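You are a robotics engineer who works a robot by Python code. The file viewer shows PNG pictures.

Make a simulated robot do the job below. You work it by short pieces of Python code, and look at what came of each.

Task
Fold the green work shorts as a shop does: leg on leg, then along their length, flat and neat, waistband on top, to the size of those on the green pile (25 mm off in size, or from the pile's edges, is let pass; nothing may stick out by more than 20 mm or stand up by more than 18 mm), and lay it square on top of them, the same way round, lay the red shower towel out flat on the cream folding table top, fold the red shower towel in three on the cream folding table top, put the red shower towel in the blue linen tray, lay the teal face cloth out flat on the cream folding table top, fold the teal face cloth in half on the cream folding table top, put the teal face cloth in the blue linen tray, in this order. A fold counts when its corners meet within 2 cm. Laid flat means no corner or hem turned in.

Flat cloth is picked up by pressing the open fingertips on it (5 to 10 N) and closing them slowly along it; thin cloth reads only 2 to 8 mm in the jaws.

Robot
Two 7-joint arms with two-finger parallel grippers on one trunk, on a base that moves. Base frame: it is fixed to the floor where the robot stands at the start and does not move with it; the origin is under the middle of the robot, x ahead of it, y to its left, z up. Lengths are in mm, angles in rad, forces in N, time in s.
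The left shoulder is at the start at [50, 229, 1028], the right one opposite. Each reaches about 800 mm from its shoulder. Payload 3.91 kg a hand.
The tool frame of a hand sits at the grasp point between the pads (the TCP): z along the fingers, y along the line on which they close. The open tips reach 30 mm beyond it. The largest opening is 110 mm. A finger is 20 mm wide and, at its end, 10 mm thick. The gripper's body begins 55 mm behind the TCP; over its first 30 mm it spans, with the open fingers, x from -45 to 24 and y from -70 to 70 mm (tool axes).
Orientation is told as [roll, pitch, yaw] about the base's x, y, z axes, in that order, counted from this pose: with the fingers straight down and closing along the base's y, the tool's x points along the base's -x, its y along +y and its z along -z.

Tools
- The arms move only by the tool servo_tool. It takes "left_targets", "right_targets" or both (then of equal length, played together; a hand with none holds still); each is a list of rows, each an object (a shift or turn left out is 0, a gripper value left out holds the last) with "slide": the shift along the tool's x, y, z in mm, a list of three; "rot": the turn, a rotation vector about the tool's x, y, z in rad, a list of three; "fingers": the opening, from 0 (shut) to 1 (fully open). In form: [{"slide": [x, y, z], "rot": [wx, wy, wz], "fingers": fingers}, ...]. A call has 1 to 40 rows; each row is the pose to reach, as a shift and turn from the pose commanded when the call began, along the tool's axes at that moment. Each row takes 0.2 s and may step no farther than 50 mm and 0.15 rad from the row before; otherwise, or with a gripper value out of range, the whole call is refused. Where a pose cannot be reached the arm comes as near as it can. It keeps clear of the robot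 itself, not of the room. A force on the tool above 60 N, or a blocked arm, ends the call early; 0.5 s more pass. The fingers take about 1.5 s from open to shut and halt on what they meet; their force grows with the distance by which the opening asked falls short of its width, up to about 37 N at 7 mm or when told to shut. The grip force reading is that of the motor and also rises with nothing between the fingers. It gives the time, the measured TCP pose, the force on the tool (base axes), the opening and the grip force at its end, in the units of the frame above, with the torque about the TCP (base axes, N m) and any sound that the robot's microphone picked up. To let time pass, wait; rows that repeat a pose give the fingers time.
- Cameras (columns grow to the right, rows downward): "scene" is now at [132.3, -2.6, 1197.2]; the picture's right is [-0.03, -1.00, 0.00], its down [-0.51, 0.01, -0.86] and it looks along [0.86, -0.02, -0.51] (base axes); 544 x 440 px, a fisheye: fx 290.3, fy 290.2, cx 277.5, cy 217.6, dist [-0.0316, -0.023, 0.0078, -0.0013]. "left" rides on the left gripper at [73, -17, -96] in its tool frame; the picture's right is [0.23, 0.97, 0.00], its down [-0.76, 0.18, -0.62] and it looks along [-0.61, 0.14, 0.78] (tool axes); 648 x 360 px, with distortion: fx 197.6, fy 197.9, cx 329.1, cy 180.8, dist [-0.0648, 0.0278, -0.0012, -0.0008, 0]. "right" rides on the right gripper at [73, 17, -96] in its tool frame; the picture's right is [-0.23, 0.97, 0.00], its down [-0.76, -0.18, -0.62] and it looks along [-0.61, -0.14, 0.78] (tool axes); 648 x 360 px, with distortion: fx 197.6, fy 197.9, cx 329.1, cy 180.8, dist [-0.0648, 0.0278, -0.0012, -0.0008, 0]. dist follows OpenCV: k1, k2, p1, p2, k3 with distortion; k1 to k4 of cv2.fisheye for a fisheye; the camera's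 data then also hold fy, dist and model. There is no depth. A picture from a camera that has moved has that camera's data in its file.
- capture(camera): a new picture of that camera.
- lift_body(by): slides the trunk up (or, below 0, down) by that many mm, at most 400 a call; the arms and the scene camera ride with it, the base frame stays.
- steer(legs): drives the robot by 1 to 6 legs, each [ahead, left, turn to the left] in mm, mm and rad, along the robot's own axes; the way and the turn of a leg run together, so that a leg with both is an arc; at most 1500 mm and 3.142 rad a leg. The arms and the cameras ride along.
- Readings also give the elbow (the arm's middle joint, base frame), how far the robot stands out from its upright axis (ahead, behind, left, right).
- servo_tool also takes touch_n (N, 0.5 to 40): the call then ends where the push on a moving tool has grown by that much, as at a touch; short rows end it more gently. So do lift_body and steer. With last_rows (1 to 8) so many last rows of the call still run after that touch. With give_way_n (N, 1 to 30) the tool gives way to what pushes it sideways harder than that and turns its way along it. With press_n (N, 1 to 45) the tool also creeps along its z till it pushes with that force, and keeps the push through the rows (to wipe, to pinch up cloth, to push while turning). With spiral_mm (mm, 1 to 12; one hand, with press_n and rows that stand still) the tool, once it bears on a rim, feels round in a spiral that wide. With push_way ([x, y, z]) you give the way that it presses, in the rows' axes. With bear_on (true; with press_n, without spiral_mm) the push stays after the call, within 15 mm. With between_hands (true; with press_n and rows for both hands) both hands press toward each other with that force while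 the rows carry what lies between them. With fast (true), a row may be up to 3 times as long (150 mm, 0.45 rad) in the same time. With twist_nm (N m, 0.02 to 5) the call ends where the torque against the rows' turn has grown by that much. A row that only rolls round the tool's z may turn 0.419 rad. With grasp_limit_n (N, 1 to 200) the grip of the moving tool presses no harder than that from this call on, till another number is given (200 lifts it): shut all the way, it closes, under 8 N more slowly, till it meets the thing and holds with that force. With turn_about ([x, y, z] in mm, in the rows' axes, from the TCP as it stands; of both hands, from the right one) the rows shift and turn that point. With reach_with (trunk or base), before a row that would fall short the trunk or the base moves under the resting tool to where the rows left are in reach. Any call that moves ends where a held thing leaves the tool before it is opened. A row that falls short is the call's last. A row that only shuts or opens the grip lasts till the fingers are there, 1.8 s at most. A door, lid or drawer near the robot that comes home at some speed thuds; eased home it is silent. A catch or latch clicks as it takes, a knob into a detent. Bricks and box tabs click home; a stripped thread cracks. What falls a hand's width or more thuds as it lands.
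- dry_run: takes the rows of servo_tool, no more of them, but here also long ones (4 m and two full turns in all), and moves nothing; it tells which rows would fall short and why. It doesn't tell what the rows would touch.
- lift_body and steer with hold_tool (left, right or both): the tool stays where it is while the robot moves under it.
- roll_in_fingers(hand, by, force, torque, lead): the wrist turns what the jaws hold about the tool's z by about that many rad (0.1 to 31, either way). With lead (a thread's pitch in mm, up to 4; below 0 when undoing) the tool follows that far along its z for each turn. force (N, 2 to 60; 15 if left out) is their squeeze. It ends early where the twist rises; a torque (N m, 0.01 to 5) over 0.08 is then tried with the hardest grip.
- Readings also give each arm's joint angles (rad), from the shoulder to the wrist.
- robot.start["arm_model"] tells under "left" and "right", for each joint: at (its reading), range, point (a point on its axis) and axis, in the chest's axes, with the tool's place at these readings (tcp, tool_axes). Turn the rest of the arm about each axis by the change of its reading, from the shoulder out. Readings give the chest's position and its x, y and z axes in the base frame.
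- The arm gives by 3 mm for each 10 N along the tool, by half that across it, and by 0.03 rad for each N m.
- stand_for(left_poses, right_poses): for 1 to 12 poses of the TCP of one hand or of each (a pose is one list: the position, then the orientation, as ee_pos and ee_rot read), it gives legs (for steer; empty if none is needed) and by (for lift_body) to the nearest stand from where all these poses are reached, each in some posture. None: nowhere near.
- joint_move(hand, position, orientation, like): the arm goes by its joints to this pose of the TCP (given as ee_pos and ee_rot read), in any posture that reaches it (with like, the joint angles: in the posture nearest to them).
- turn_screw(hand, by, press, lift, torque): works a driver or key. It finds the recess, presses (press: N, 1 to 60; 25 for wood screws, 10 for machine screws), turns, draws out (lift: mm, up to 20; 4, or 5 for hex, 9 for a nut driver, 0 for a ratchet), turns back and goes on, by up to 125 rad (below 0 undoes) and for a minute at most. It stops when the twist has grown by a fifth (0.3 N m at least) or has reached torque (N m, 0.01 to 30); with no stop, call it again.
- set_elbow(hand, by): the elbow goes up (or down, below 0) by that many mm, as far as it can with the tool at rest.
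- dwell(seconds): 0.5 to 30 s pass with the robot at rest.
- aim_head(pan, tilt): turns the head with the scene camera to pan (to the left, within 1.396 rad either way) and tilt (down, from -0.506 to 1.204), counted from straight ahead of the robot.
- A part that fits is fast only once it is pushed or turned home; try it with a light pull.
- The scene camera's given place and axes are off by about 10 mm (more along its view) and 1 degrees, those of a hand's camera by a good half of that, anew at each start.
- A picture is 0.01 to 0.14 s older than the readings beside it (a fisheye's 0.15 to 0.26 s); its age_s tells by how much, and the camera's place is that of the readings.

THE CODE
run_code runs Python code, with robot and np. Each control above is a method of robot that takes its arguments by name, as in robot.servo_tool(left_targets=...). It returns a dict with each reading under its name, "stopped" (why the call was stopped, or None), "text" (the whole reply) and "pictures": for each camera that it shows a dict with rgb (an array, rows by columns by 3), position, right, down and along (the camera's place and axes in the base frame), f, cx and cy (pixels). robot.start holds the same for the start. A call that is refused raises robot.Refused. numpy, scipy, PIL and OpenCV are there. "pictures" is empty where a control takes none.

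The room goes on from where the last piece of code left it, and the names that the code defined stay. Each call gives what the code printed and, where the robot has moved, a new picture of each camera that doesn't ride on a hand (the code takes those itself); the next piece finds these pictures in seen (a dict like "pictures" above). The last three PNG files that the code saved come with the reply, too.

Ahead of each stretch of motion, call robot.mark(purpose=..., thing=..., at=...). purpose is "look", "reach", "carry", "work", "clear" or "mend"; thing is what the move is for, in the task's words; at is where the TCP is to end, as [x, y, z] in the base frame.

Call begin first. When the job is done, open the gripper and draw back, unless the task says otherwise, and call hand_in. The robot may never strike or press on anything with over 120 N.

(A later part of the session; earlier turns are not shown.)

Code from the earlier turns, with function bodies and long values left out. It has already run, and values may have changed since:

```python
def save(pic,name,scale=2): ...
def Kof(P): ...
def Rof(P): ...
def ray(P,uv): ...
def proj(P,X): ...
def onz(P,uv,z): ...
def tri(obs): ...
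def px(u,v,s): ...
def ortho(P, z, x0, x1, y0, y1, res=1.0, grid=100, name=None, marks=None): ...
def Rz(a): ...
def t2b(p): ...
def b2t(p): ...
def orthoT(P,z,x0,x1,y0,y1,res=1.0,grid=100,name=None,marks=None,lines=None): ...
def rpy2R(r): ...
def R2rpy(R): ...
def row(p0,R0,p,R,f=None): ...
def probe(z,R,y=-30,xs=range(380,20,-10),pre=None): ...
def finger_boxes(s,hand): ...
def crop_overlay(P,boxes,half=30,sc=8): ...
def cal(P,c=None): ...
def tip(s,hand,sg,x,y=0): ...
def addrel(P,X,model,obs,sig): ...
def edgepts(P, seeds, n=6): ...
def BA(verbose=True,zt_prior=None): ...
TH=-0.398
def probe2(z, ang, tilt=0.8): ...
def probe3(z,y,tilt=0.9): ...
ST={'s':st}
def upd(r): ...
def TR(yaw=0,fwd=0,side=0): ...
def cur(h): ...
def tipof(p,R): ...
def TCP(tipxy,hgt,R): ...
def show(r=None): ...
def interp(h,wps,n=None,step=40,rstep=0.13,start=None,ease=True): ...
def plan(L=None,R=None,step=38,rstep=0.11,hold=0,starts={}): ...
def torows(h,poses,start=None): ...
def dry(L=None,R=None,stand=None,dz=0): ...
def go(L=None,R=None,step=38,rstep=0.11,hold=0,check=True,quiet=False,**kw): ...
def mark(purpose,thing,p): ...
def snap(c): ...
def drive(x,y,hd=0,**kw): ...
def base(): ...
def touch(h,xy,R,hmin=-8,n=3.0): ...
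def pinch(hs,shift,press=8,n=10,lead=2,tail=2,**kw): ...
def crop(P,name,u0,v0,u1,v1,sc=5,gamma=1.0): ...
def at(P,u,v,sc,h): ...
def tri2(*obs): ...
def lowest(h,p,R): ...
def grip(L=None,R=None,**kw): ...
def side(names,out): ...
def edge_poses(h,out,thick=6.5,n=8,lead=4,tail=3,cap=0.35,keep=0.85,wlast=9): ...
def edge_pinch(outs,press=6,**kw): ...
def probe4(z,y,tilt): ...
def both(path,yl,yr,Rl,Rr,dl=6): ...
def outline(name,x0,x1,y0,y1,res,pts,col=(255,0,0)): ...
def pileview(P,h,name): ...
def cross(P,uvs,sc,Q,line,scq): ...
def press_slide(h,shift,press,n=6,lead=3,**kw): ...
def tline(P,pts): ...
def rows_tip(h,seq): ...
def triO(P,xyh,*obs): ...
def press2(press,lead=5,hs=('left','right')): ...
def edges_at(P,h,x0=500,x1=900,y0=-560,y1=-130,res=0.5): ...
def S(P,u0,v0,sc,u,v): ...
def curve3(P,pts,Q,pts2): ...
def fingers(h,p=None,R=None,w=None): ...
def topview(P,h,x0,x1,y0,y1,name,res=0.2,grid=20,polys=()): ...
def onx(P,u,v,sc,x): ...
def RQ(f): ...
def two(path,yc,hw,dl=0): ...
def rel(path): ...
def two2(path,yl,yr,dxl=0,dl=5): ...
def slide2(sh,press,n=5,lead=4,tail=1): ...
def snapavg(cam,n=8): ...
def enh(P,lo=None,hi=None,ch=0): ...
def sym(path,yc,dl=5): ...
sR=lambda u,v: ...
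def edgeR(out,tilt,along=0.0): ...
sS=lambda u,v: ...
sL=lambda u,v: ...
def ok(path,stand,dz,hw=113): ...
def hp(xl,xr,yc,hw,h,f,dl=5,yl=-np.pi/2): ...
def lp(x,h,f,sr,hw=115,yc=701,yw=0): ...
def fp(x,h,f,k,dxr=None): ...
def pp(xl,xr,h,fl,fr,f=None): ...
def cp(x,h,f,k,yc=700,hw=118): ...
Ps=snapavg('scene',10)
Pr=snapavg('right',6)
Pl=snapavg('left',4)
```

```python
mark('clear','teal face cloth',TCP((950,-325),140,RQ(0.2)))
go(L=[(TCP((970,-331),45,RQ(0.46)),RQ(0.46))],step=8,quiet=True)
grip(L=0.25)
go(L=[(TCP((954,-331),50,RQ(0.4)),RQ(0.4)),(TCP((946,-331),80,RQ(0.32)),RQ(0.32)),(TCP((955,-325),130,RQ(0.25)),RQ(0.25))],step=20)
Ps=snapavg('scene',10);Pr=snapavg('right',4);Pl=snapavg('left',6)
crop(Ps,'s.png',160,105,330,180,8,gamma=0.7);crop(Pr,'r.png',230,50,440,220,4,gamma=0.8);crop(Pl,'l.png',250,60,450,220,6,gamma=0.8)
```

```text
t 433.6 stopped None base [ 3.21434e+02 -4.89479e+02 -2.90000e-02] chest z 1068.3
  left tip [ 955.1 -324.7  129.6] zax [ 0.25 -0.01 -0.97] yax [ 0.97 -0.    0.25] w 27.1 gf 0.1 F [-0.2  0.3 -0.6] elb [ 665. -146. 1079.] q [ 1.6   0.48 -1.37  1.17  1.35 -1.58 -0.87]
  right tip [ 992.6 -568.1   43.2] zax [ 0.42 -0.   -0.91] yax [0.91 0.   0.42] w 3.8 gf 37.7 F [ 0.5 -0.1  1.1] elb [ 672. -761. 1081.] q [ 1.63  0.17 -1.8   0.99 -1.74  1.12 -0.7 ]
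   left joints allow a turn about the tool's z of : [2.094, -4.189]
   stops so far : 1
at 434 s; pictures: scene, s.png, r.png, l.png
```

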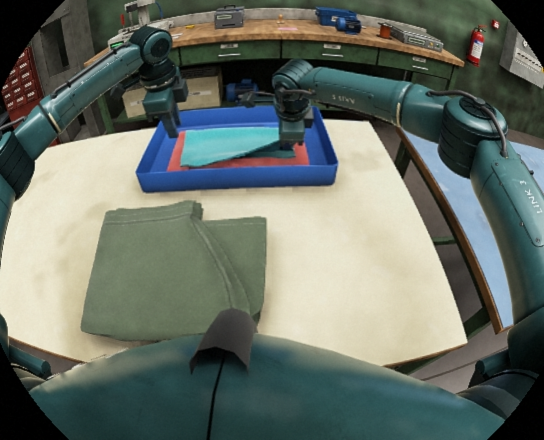

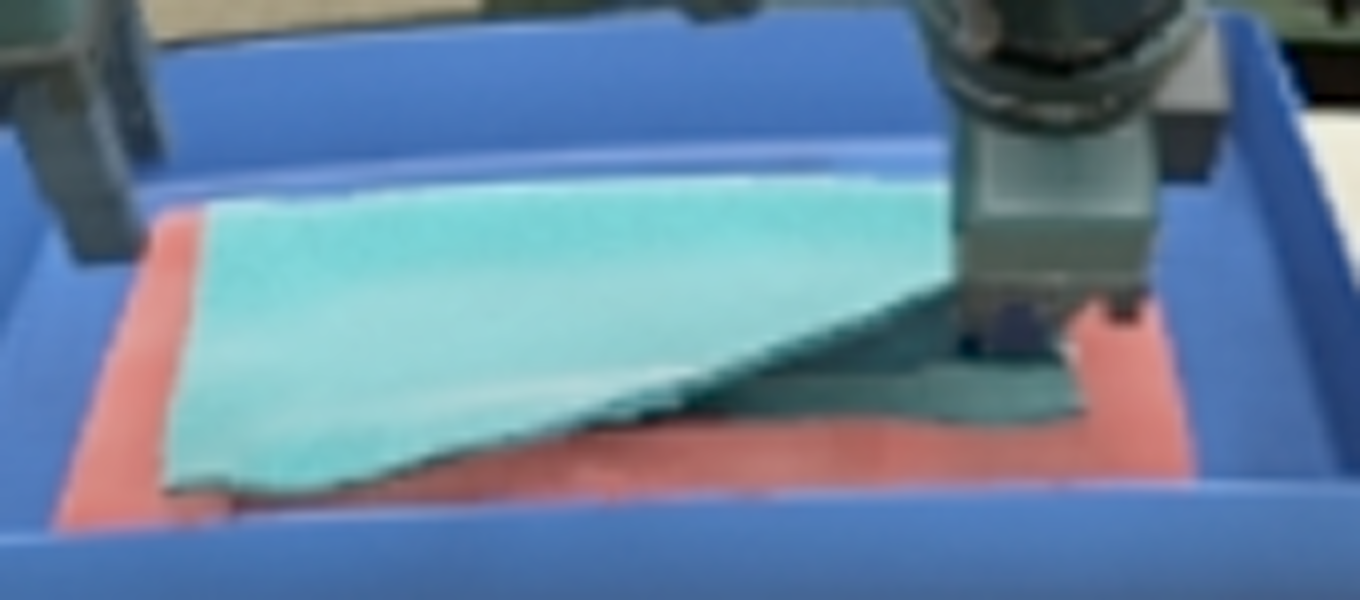

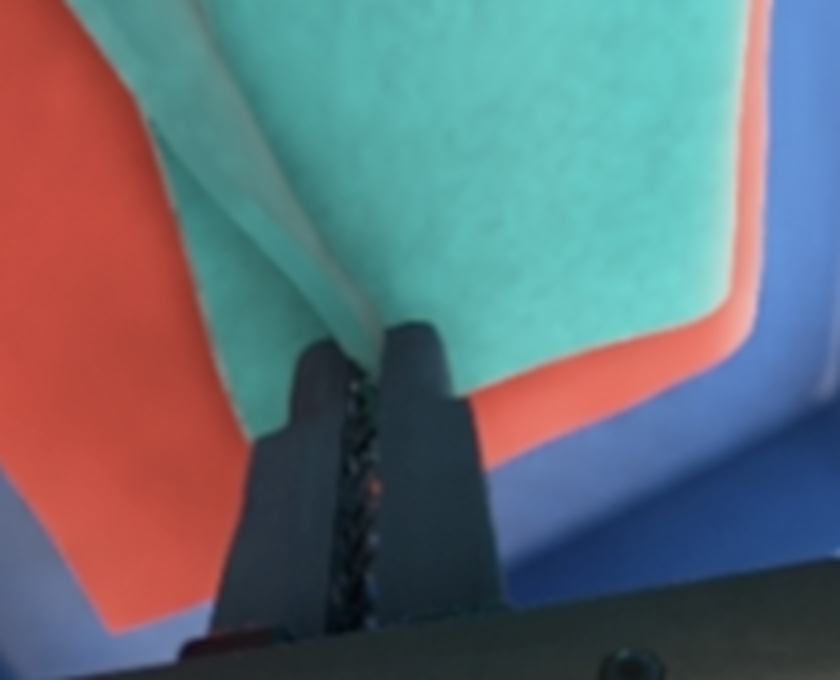

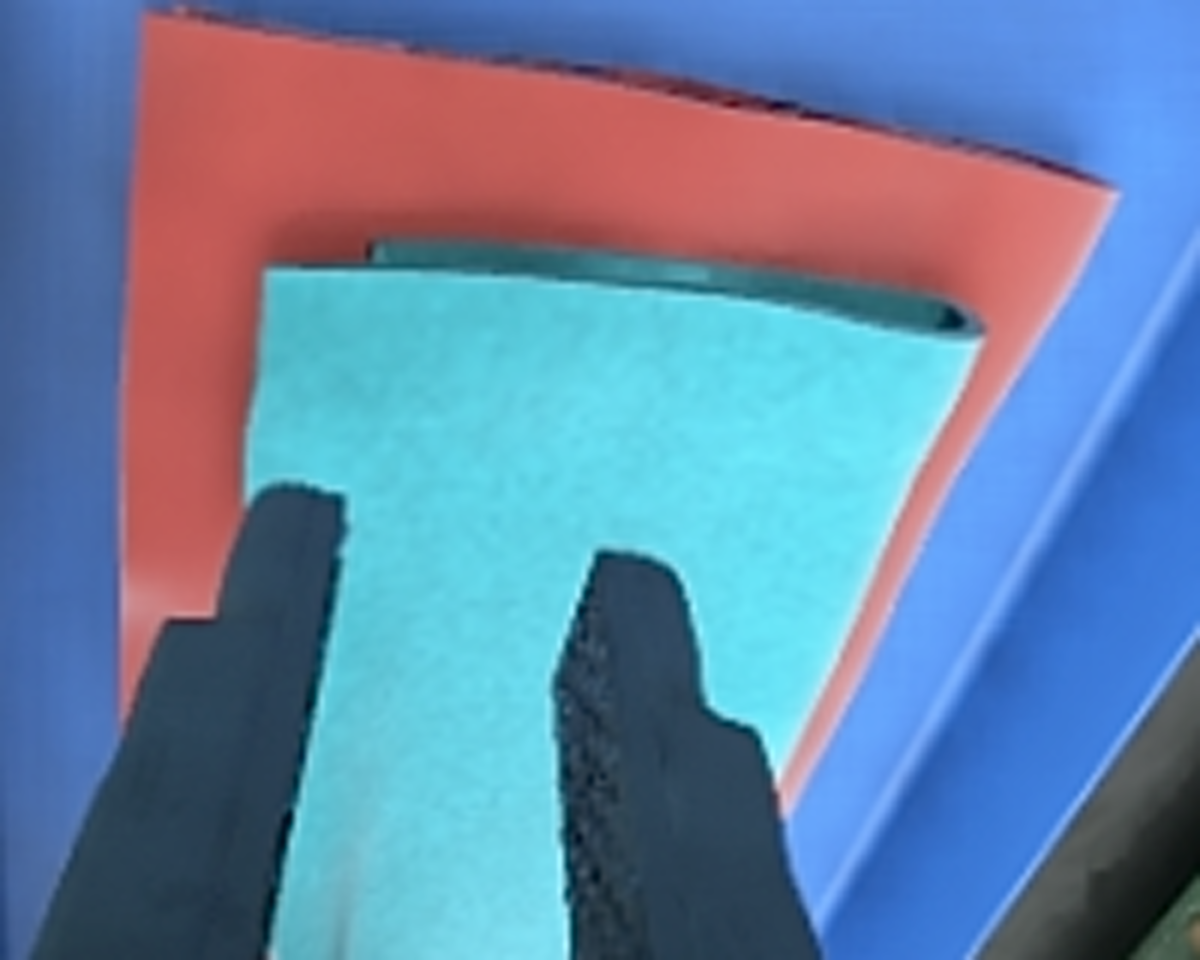

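```python
sL=lambda u,v:S(Pl,250,60,6,u,v);sS=lambda u,v:S(Ps,160,105,8,u,v)
print('top corner',tri2(sL(265,268),sS(163,487)))
for h in (24,28,32,36): print(h,'top',at(*sL(265,268),h),'lower',at(*sL(370,243),h),'hem',at(*sL(245,470),h),'fold',at(*sL(985,328),h),'towel corner',at(*sL(143,12),h),at(*sL(1120,190),h))
print('fold',tri2(sL(978,340),sS(205,207)))
print('towel far corner',tri2(sL(1118,192),sS(158,215)))
topview(Pl,30,900,1130,-420,-260,'l.png',res=0.22,grid=10)
crop(Pl,'r.png',280,85,350,125,16,gamma=0.8)
```

```text
top corner (array([ 943.3, -320.8,   33.5]), [2.7, 2.7])
24 top [ 946.4 -326.6] lower [ 964.5 -319.6] hem [ 947.1 -367.3] fold [1102.7 -317.4] towel corner [ 923.1 -289.3] [1119.3 -284.8]
28 top [ 945.8 -325.2] lower [ 963.5 -318.3] hem [ 946.5 -365.1] fold [1099.1 -316.2] towel corner [ 922.9 -288.6] [1115.4 -284.2]
32 top [ 945.2 -323.8] lower [ 962.6 -317. ] hem [ 945.9 -362.9] fold [1095.6 -314.9] towel corner [ 922.7 -287.9] [1111.5 -283.5]
36 top [ 944.5 -322.4] lower [ 961.6 -315.7] hem [ 945.3 -360.8] fold [1092.  -313.7] towel corner [ 922.5 -287.2] [1107.7 -282.9]
fold (array([1075.8, -309.3,   49.5]), [3.6, 3.6])
towel far corner (array([1109.9, -281.8,   28.7]), [4.1, 4.1])
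at 434 s; pictures: l.png, r.png
```

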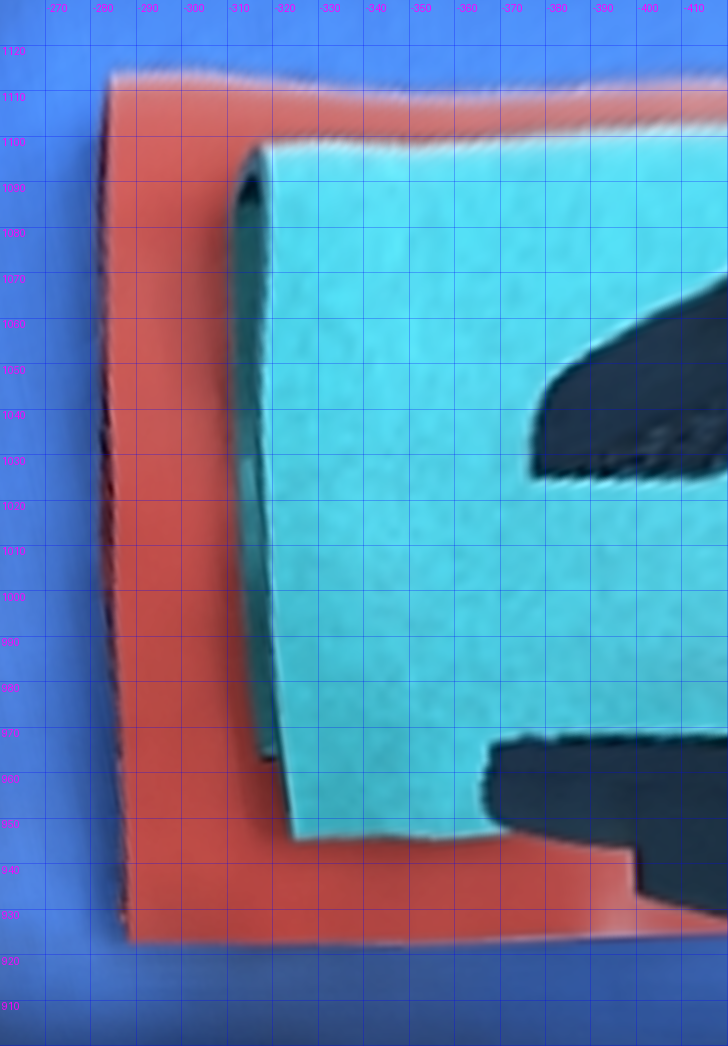

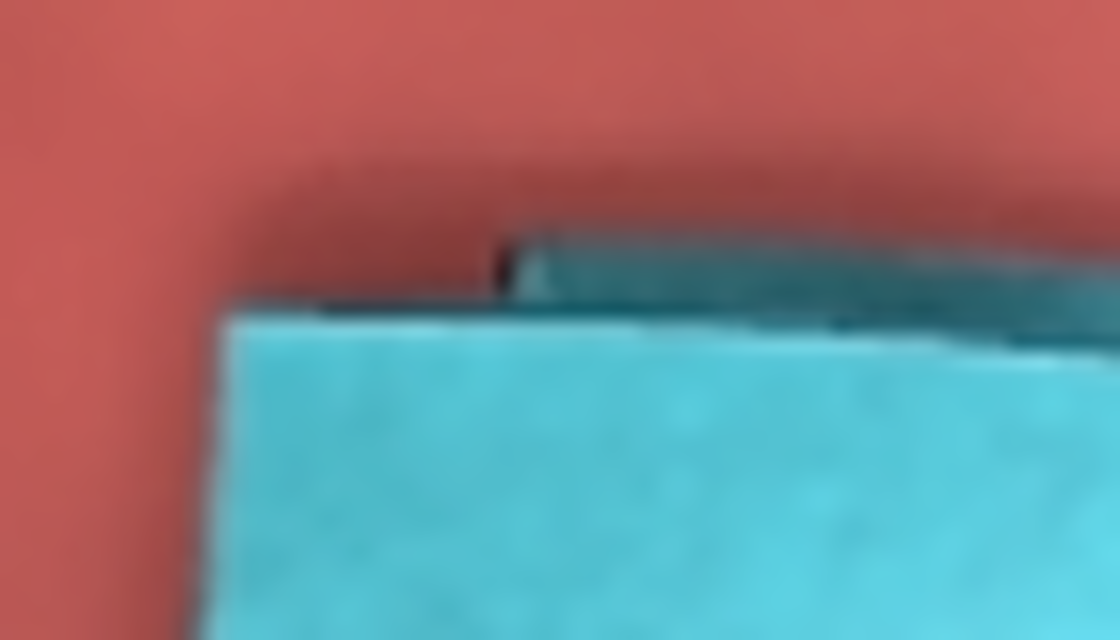

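```python
nL=np.array([-1.0,0.0]);RL,_=edgeR(nL,0.09)
mark('mend','teal face cloth',TCP((954,-337),28,RL))
go(L=[(TCP((954,-336),60,RL),RL,0.25),(TCP((954,-337),40,RL),RL,0.25)],step=22)
Pl=snapavg('left',6)
print(ST['s'].keys())
tq0=np.array(ST['s'].get('left_torque',[0,0,0]));print(tq0)
topview(Pl,32,915,1010,-380,-280,'l.png',res=0.12,grid=10,polys=[q[:,:2] for q in fingers('left')])
crop(Pl,'r.png',260,90,420,200,7,gamma=0.8)
```

```text
t 435.1 stopped None base [ 3.21434e+02 -4.89479e+02 -2.90000e-02] chest z 1068.3
  left tip [ 954.3 -336.9   40.4] zax [ 0.09 -0.   -1.  ] yax [1.   0.   0.09] w 27.1 gf 0.1 F [-0.2  0.6 -0.2] elb [ 676. -181. 1041.] q [ 1.47  0.35 -1.39  0.95  1.35 -1.55 -0.96]
  right tip [ 992.6 -568.2   43.5] zax [ 0.42 -0.   -0.91] yax [0.91 0.   0.42] w 3.8 gf 37.1 F [ 0.4 -0.   0.9] elb [ 672. -761. 1081.] q [ 1.63  0.17 -1.8   0.99 -1.74  1.12 -0.7 ]
   left joints allow a turn about the tool's z of : [1.92, -4.014]
   stops so far : 1
dict_keys(['stopped', 'text', 'time', 'left_ee_pos', 'left_ee_rot', 'left_force', 'left_ft_torque', 'left_gripper_width', 'left_gripper_force', 'left_joint angles', 'left_elbow', 'right_ee_pos', 'right_ee_rot', 'right_force', 'right_ft_torque', 'right_gripper_width', 'right_gripper_force', 'right_joint angles', 'right_elbow', "left joints allow a turn about the tool's z of", 'trunk travel left (down, up)', 'robot x, y, heading', 'stands out', 'chest position', 'chest axes', 'head pan, tilt', 'stops so far', 'pictures'])
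[0 0 0]
at 435 s; pictures: scene, l.png, r.png
```

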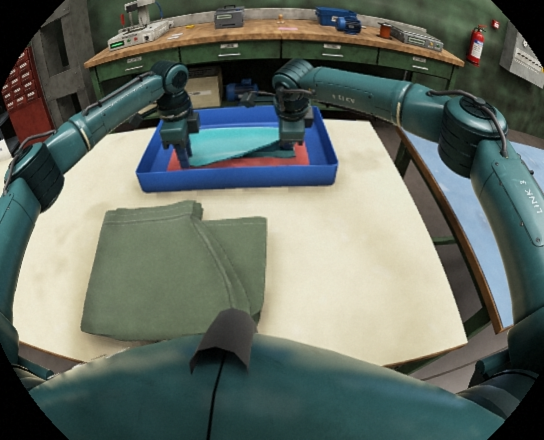

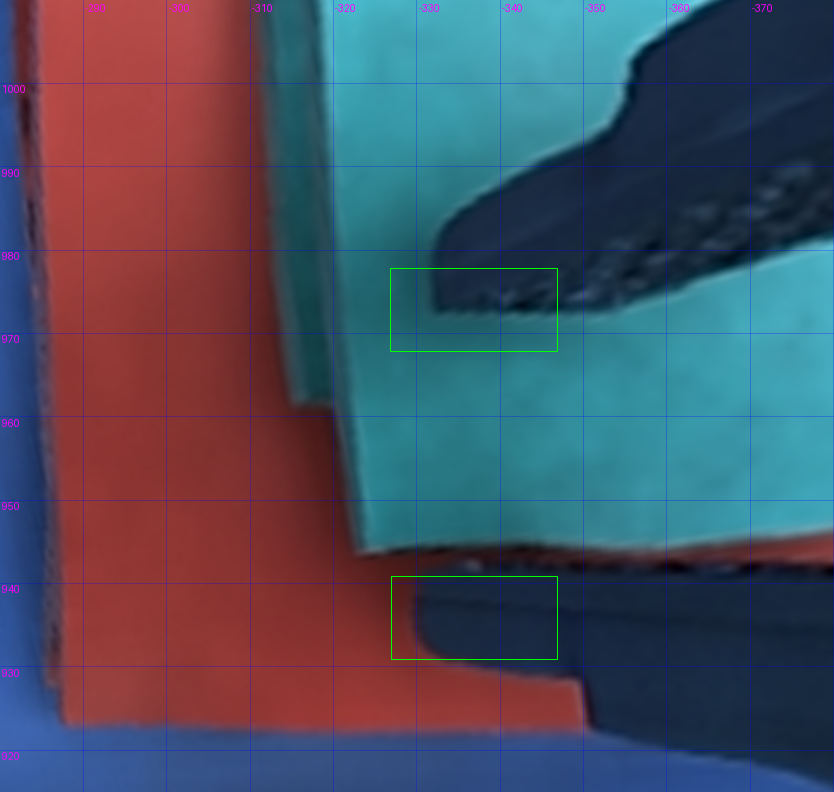

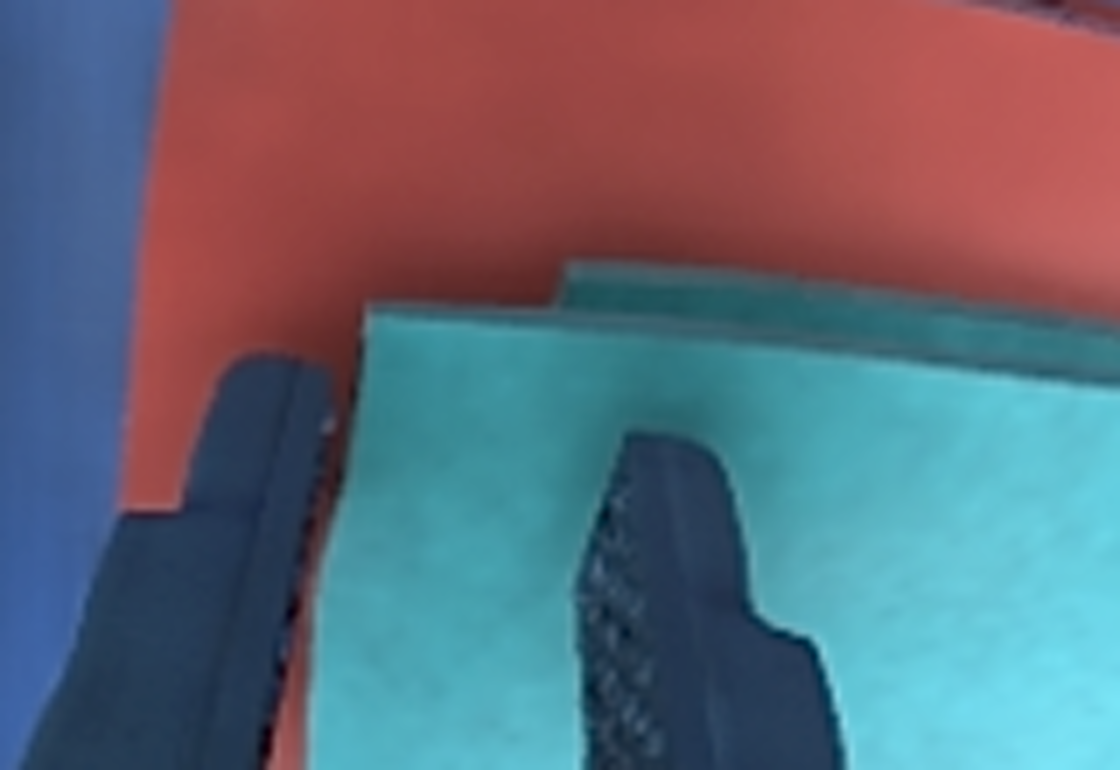

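```python
def tq(h): 
    t=np.array(ST['s'][h+'_ft_torque']);return (Rz(-TH)@t).round(3)
t0_=tq('left');print('free',t0_)
go(L=[(TCP((952.5,-337),34,RL),RL)],step=8,quiet=True)
press2(4.5,lead=7,hs=('left',));show()
print('torque',tq('left'),'diff',tq('left')-t0_)
Pl=snapavg('left',6)
crop(Pl,'r.png',260,90,420,200,7,gamma=0.8)
```

```text
free [-0.074 -0.031 -0.02 ]
t 437.3 stopped None base [ 3.21211e+02 -4.89464e+02 -2.90000e-02] chest z 1068.3
  left tip [ 952.8 -337.2   27.3] zax [ 0.09  0.01 -1.  ] yax [1.   0.   0.09] w 27.1 gf 0.0 F [-0.7  0.9  3.1] elb [ 676. -183. 1034.] q [ 1.44  0.35 -1.4   0.94  1.34 -1.54 -0.96]
  right tip [ 992.3 -568.2   43.7] zax [ 0.43 -0.   -0.9 ] yax [0.9  0.   0.43] w 3.8 gf 36.9 F [0.3 0.1 0.9] elb [ 672. -761. 1081.] q [ 1.63  0.17 -1.8   0.99 -1.74  1.12 -0.7 ]
   left_mean force : [-0.26, 0.83, 1.44]
   right_mean force : [0.33, -0.04, 0.91]
   left joints allow a turn about the tool's z of : [1.92, -4.014]
   stops so far : 1
torque [-0.054 -0.077 -0.01 ] diff [ 0.02  -0.046  0.01 ]
at 437 s; pictures: scene, r.png
```

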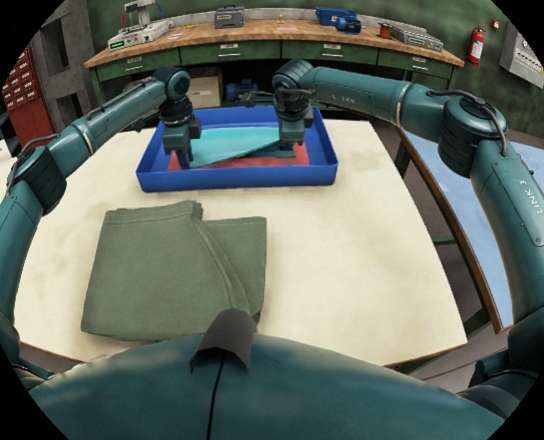

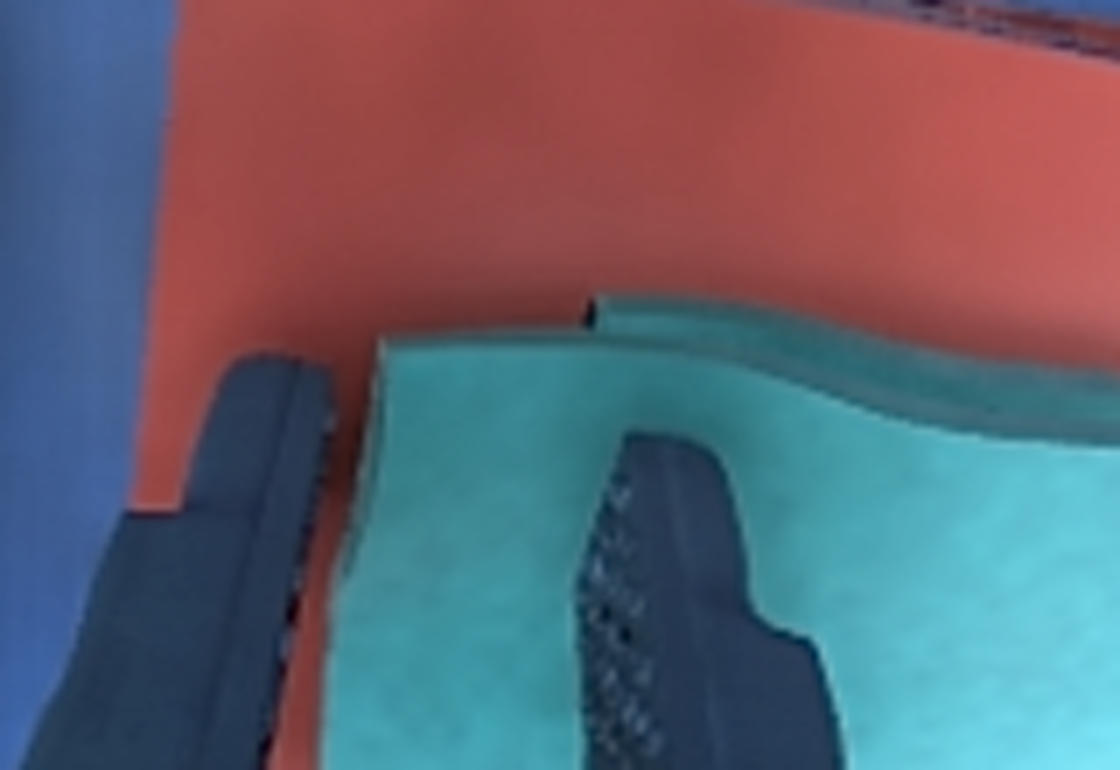

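```python
r=edge_pinch({'left':tuple(nL)},press=4.5,thick=3.2,lead=1,cap=0.28,wlast=11,n=7)
Pl=snapavg('left',6);Ps=snapavg('scene',6)
crop(Pl,'r.png',260,90,420,200,7,gamma=0.8);crop(Ps,'s.png',160,105,330,180,8,gamma=0.7)
```

```text
t 439.7 stopped None base [ 3.20934e+02 -4.89580e+02 -2.90000e-02] chest z 1068.3
  left tip [ 961.9 -337.7   26.2] zax [ 0.24  0.   -0.97] yax [ 0.97 -0.    0.24] w 3.1 gf 14.1 F [-2.9  1.   3.8] elb [ 668. -159. 1028.] q [ 1.42  0.43 -1.4   1.12  1.24 -1.42 -0.86]
  right tip [ 992.3 -568.2   44.1] zax [ 0.43 -0.   -0.9 ] yax [0.9  0.   0.43] w 3.8 gf 37.5 F [0.1 0.3 0.7] elb [ 672. -761. 1081.] q [ 1.63  0.17 -1.8   0.99 -1.74  1.12 -0.7 ]
   left_mean force : [-2.18, 1.89, 3.33]
   right_mean force : [0.26, 0.15, 0.67]
   left joints allow a turn about the tool's z of : [2.094, -4.014]
   stops so far : 1
at 440 s; pictures: scene, r.png, s.png
```

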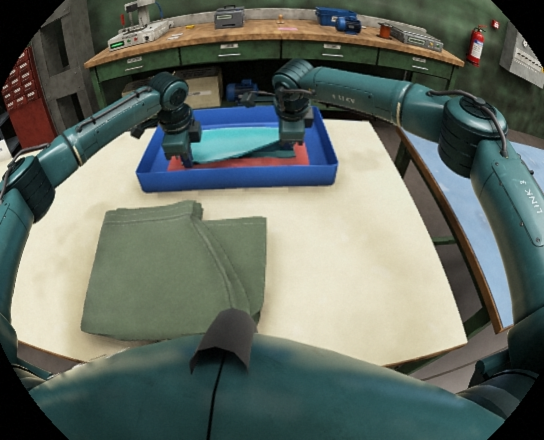

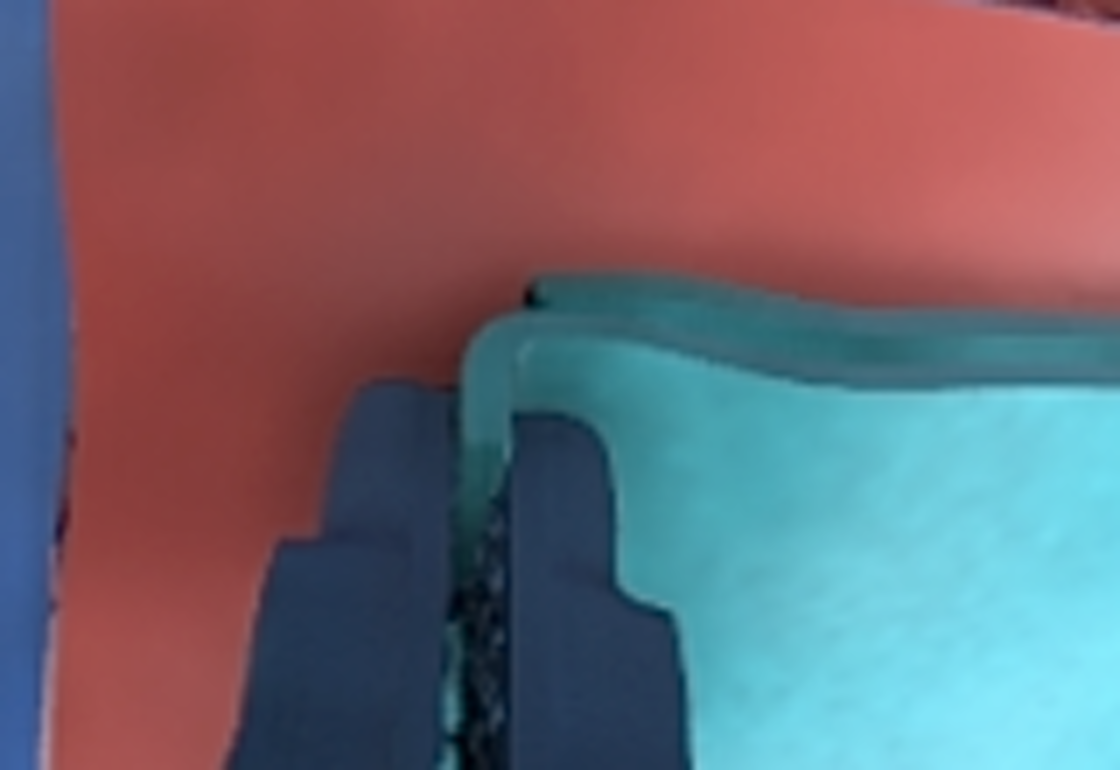

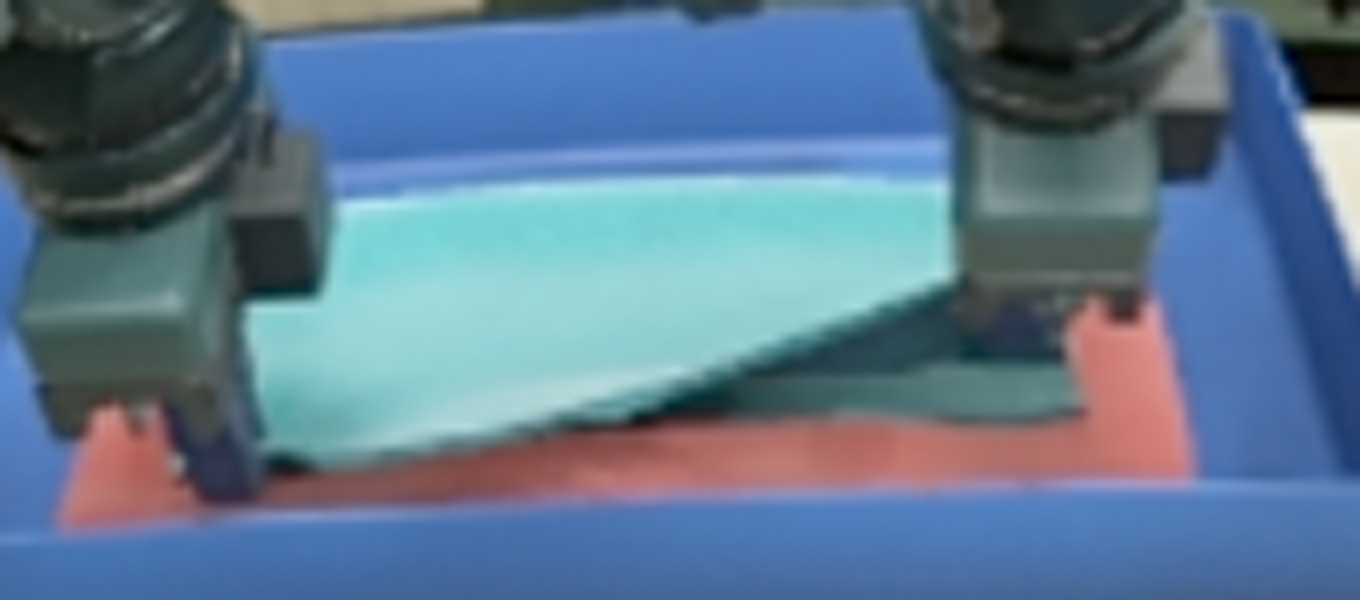

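```python
def rp(xl,xr,hl,hr,f,k):
    return (TCP((xl,-337.5+5.5*k),hl,RQ(f)),RQ(f),0.0),(TCP((xr,-568+4.5*k),hr,RQ(f if k>0.3 else 0.42)),RQ(f if k>0.3 else 0.42),0.0)
grip(L=0)
W=[rp(975,996,55,58,0.3,0.1),rp(1005,1016,85,82,0.42,0.5),rp(1034,1040,102,95,0.46,1)]
mark('mend','teal face cloth',TCP((1040,-563),95,RQ(0.46)))
go(L=[w[0] for w in W],R=[w[1] for w in W],step=18)
Pl=snapavg('left',4);Pr=snapavg('right',4);Ps=snapavg('scene',6)
crop(Pl,'l.png',220,60,440,220,5,gamma=0.8);crop(Pr,'r.png',200,50,440,220,5,gamma=0.8);crop(Ps,'s.png',160,95,330,180,8,gamma=0.7)
```

```text
t 441.9 stopped None base [ 3.21565e+02 -4.89532e+02 -2.90000e-02] chest z 1068.3
  left tip [1034.7 -330.9  100. ] zax [ 0.44  0.   -0.9 ] yax [0.9  0.   0.44] w 2.9 gf 13.3 F [-0.   0.3 -0.7] elb [ 678. -183. 1058.] q [ 1.52  0.35 -1.35  0.92  1.16 -1.32 -0.97]
  right tip [1040.4 -562.6   93.7] zax [ 0.44 -0.01 -0.9 ] yax [ 0.9  -0.    0.44] w 3.8 gf 36.9 F [ 0.2 -0.3  0.1] elb [ 674. -697. 1088.] q [ 1.65 -0.04 -1.73  0.54 -1.65  1.17 -0.97]
   left joints allow a turn about the tool's z of : [2.094, -4.712]
   right joints allow a turn about the tool's z of : [4.014, -1.92]
   stops so far : 1
at 442 s; pictures: scene, l.png, r.png, s.png
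```

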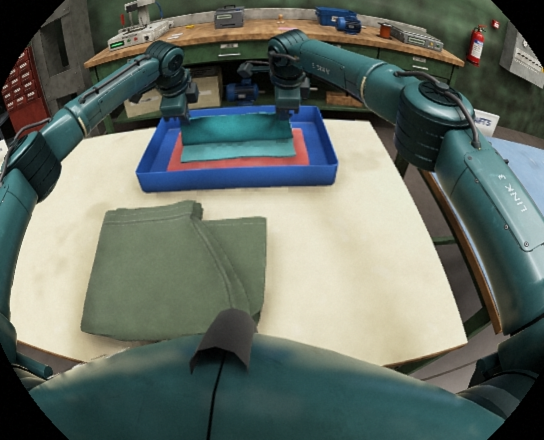

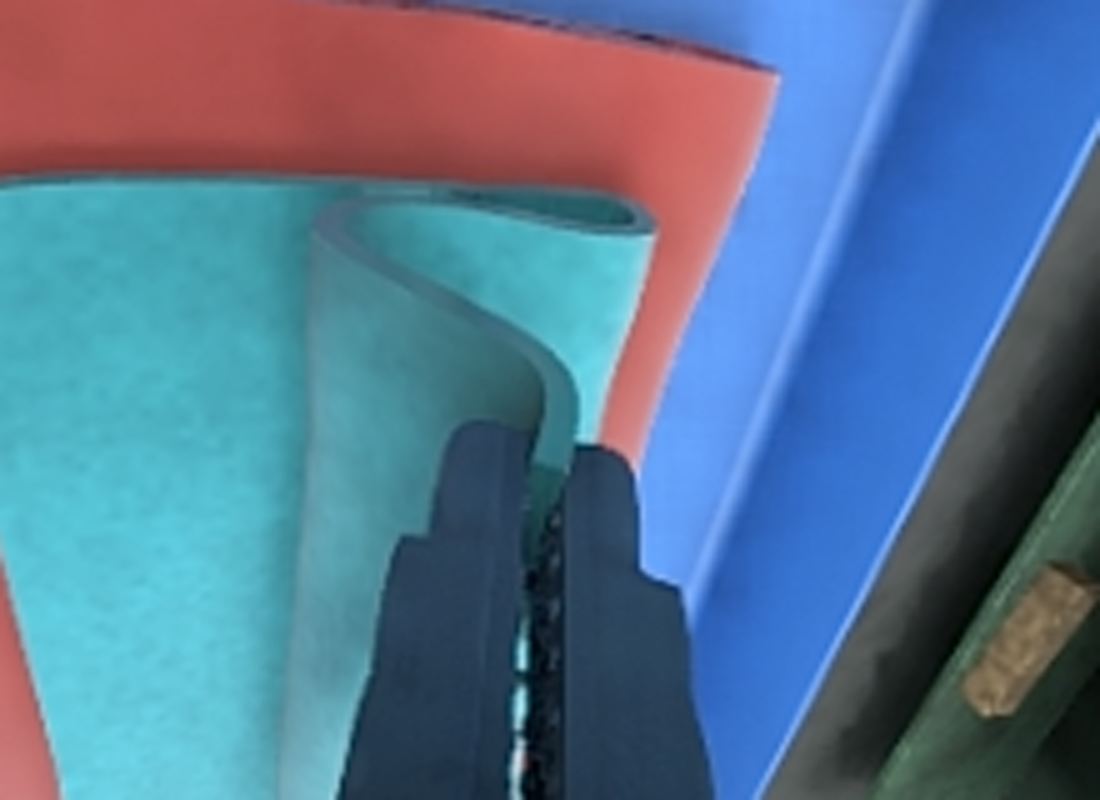

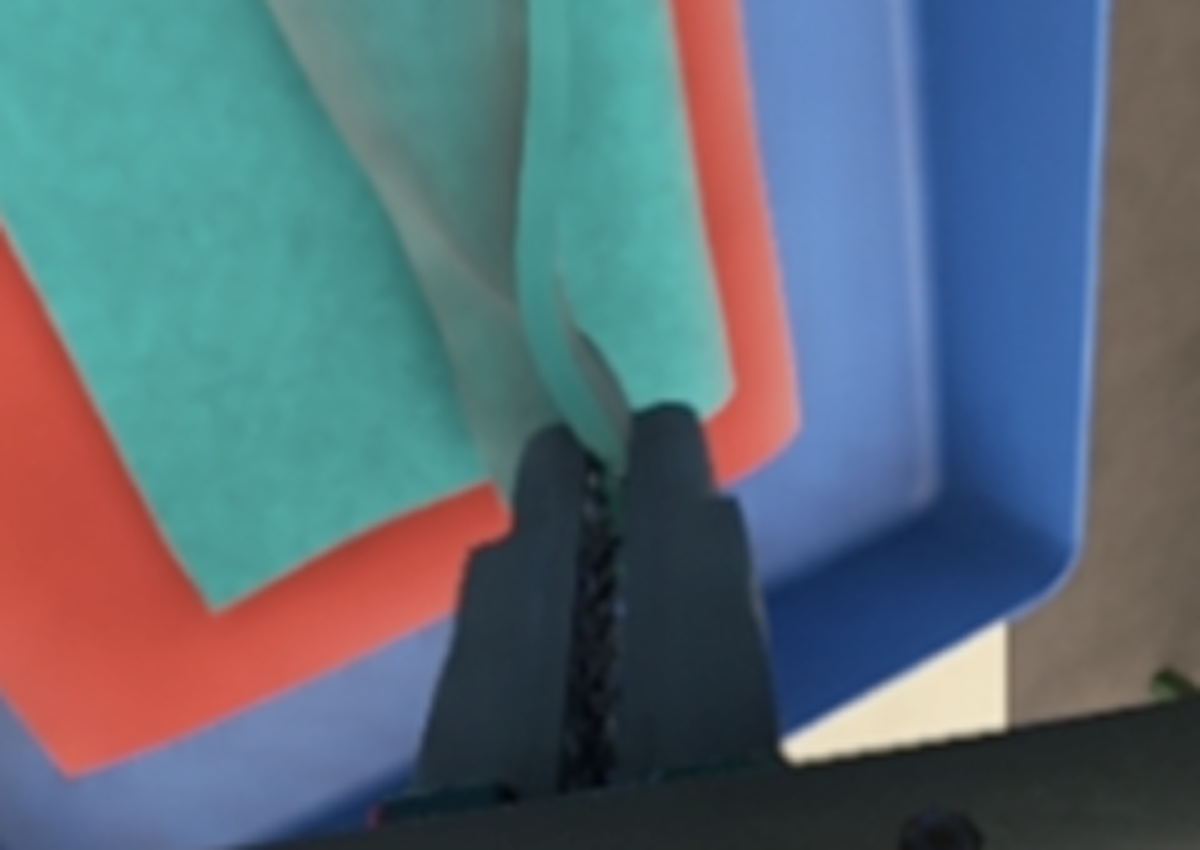

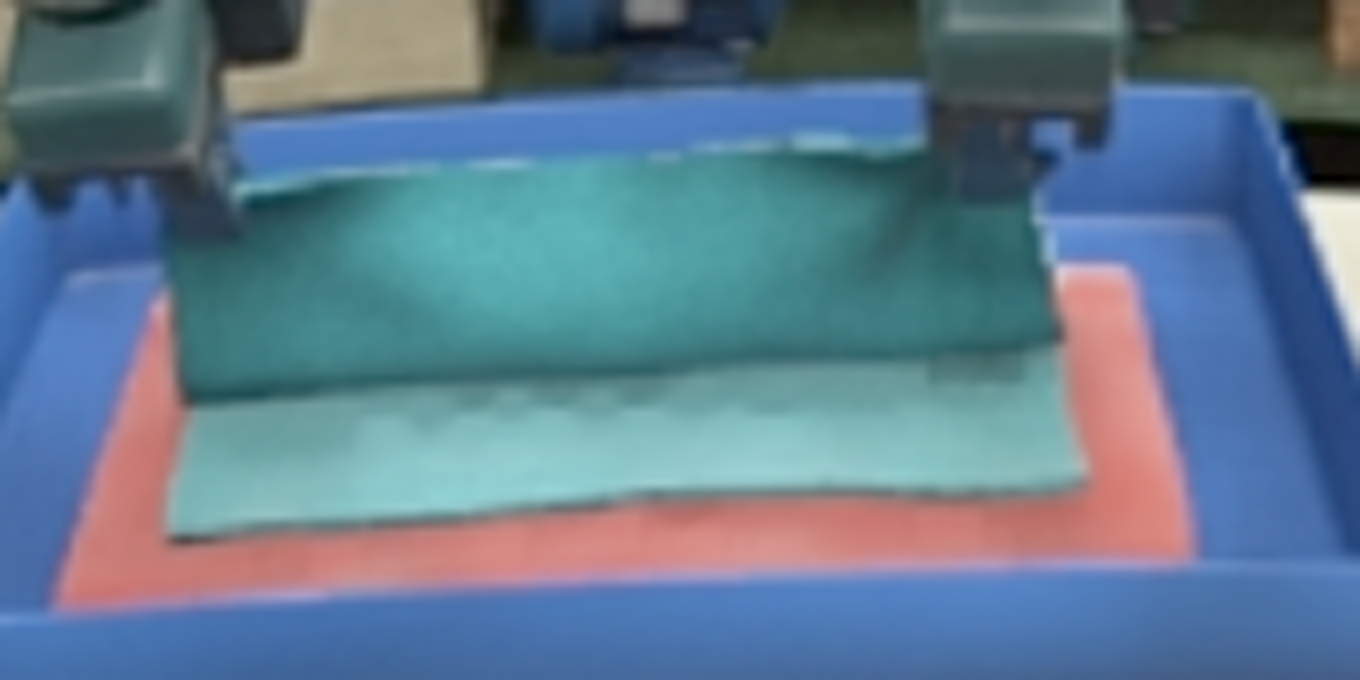

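```python
W=[rp(1062,1064,128,122,0.62,1),rp(1094,1095,143,137,0.84,1),rp(1104,1105,133,127,0.86,1)]
mark('mend','teal face cloth',TCP((1105,-563),127,RQ(0.86)))
go(L=[w[0] for w in W],R=[w[1] for w in W],step=18)
Pl=snapavg('left',4);Pr=snapavg('right',4);Ps=snapavg('scene',6)
crop(Pl,'l.png',160,30,440,220,4,gamma=0.8);crop(Pr,'r.png',160,30,440,220,4,gamma=0.8);crop(Ps,'s.png',160,85,330,180,8,gamma=0.7)
```

```text
t 443.4 stopped None base [ 3.21541e+02 -4.89217e+02 -2.90000e-02] chest z 1065.1
  left tip [1104.3 -331.8  134.1] zax [ 0.76  0.   -0.65] yax [0.65 0.   0.76] w 2.9 gf 13.2 F [ 0.1  0.5 -0.5] elb [ 678. -183. 1053.] q [ 1.52  0.35 -1.42  0.92  0.91 -0.96 -0.82]
  right tip [1105.4 -564.   127.2] zax [ 0.75  0.01 -0.66] yax [ 0.66 -0.    0.75] w 3.8 gf 37.1 F [ 0.4 -0.2  0. ] elb [ 675. -707. 1087.] q [ 1.66 -0.01 -1.85  0.6  -1.87  0.8  -0.76]
   left joints allow a turn about the tool's z of : [2.269, -4.712]
   right joints allow a turn about the tool's z of : [3.84, -2.269]
   stops so far : 1
at 444 s; pictures: scene, l.png, r.png, s.png
```

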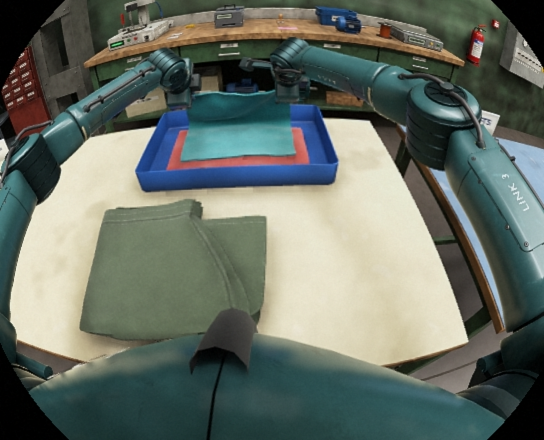

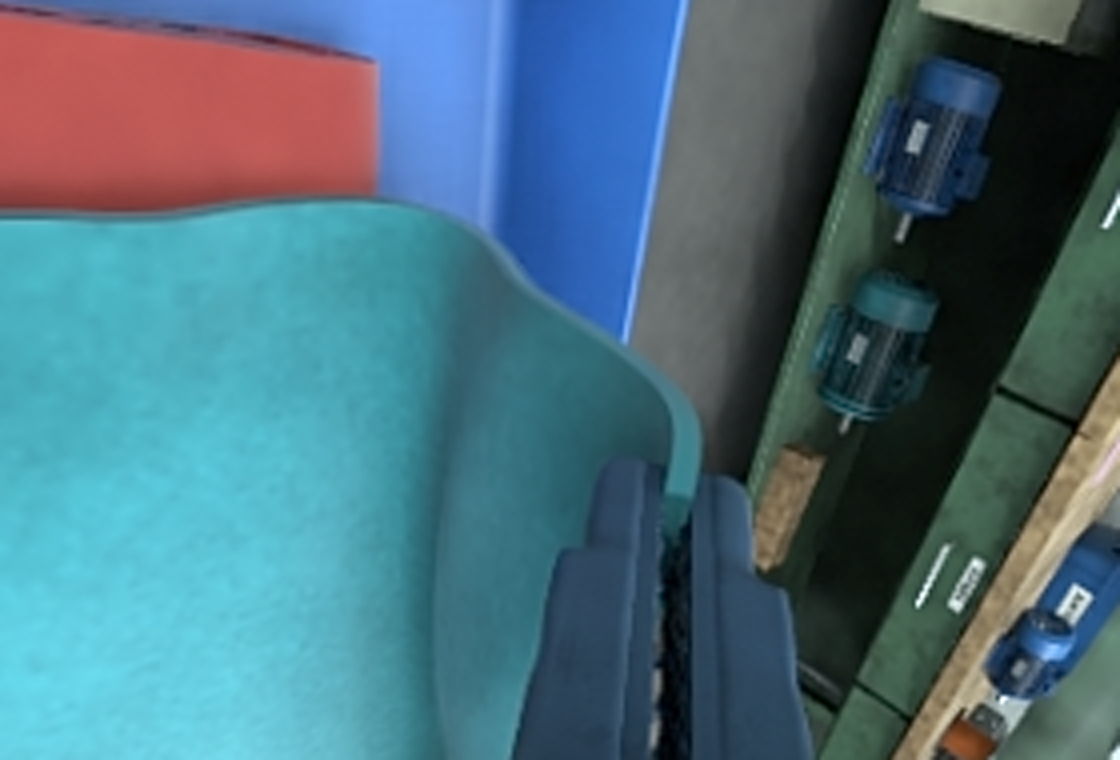

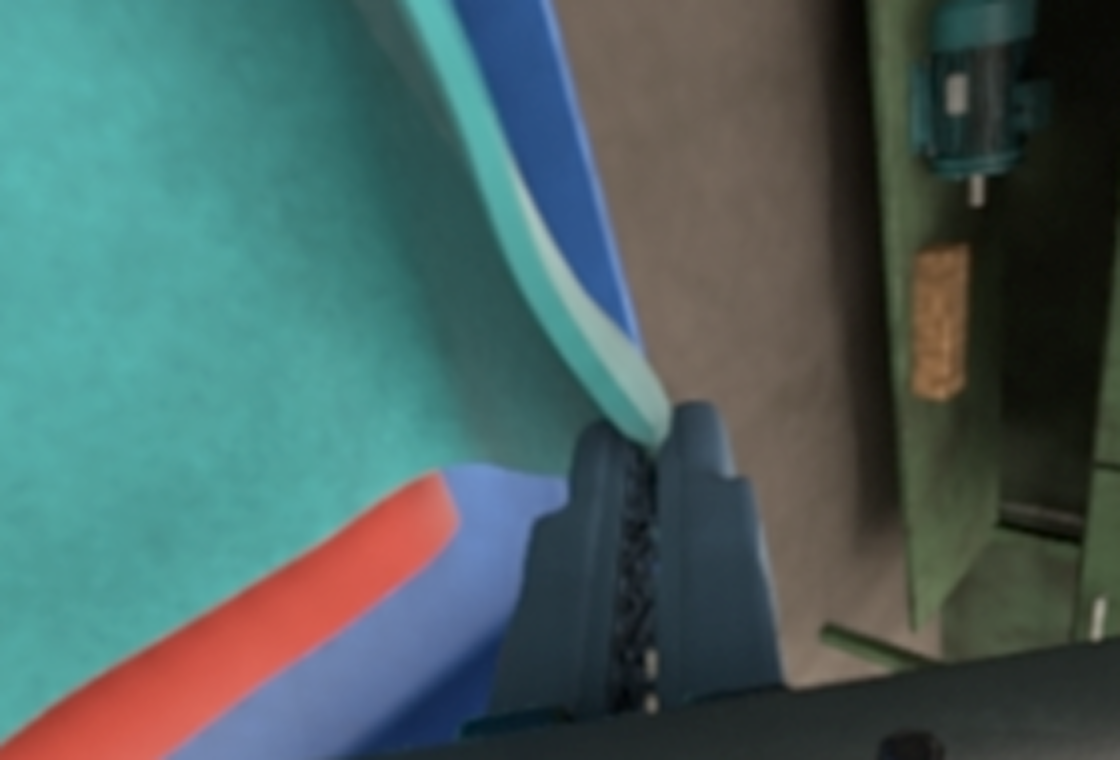

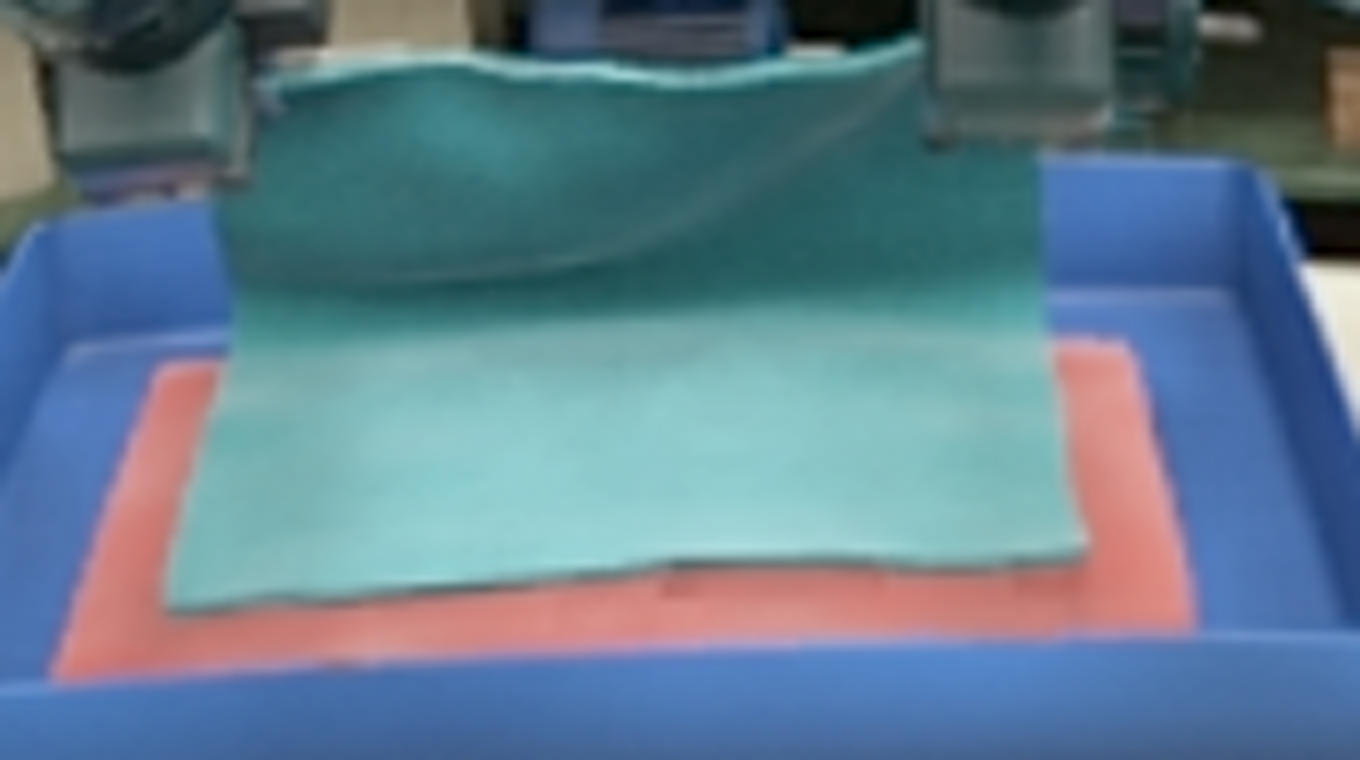

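```python
W=[rp(1078,1082,130,124,0.76,1),rp(1042,1050,112,106,0.62,1),rp(1010,1020,84,79,0.5,1),rp(991,1002,60,55,0.46,1)]
mark('mend','teal face cloth',TCP((992,-563),44,RQ(0.46)))
go(L=[w[0] for w in W],R=[w[1] for w in W],step=18)
Pl=snapavg('left',4);Pr=snapavg('right',4);Ps=snapavg('scene',6)
crop(Pl,'l.png',230,60,470,220,5,gamma=0.8);crop(Pr,'r.png',210,50,450,220,5,gamma=0.8);crop(Ps,'s.png',160,95,330,180,8,gamma=0.7)
```

```text
t 446.1 stopped None base [ 3.21618e+02 -4.89401e+02 -2.90000e-02] chest z 1068.7
  left tip [ 991.  -331.8   58.7] zax [ 0.45 -0.   -0.89] yax [ 0.89 -0.01  0.45] w 2.9 gf 13.3 F [-0.1  0.7 -0.1] elb [ 662. -139. 1037.] q [ 1.44  0.49 -1.41  1.24  1.11 -1.3  -0.78]
  right tip [1002.5 -563.8   53.6] zax [ 0.45 -0.   -0.9 ] yax [ 0.9  -0.    0.45] w 3.8 gf 37.0 F [ 0.5 -0.1 -0.2] elb [ 673. -753. 1087.] q [ 1.65  0.14 -1.82  0.94 -1.71  1.1  -0.71]
   left joints allow a turn about the tool's z of : [2.269, -4.712]
   right joints allow a turn about the tool's z of : [3.665, -2.269]
   stops so far : 1
at 446 s; pictures: scene, l.png, r.png, s.png
```

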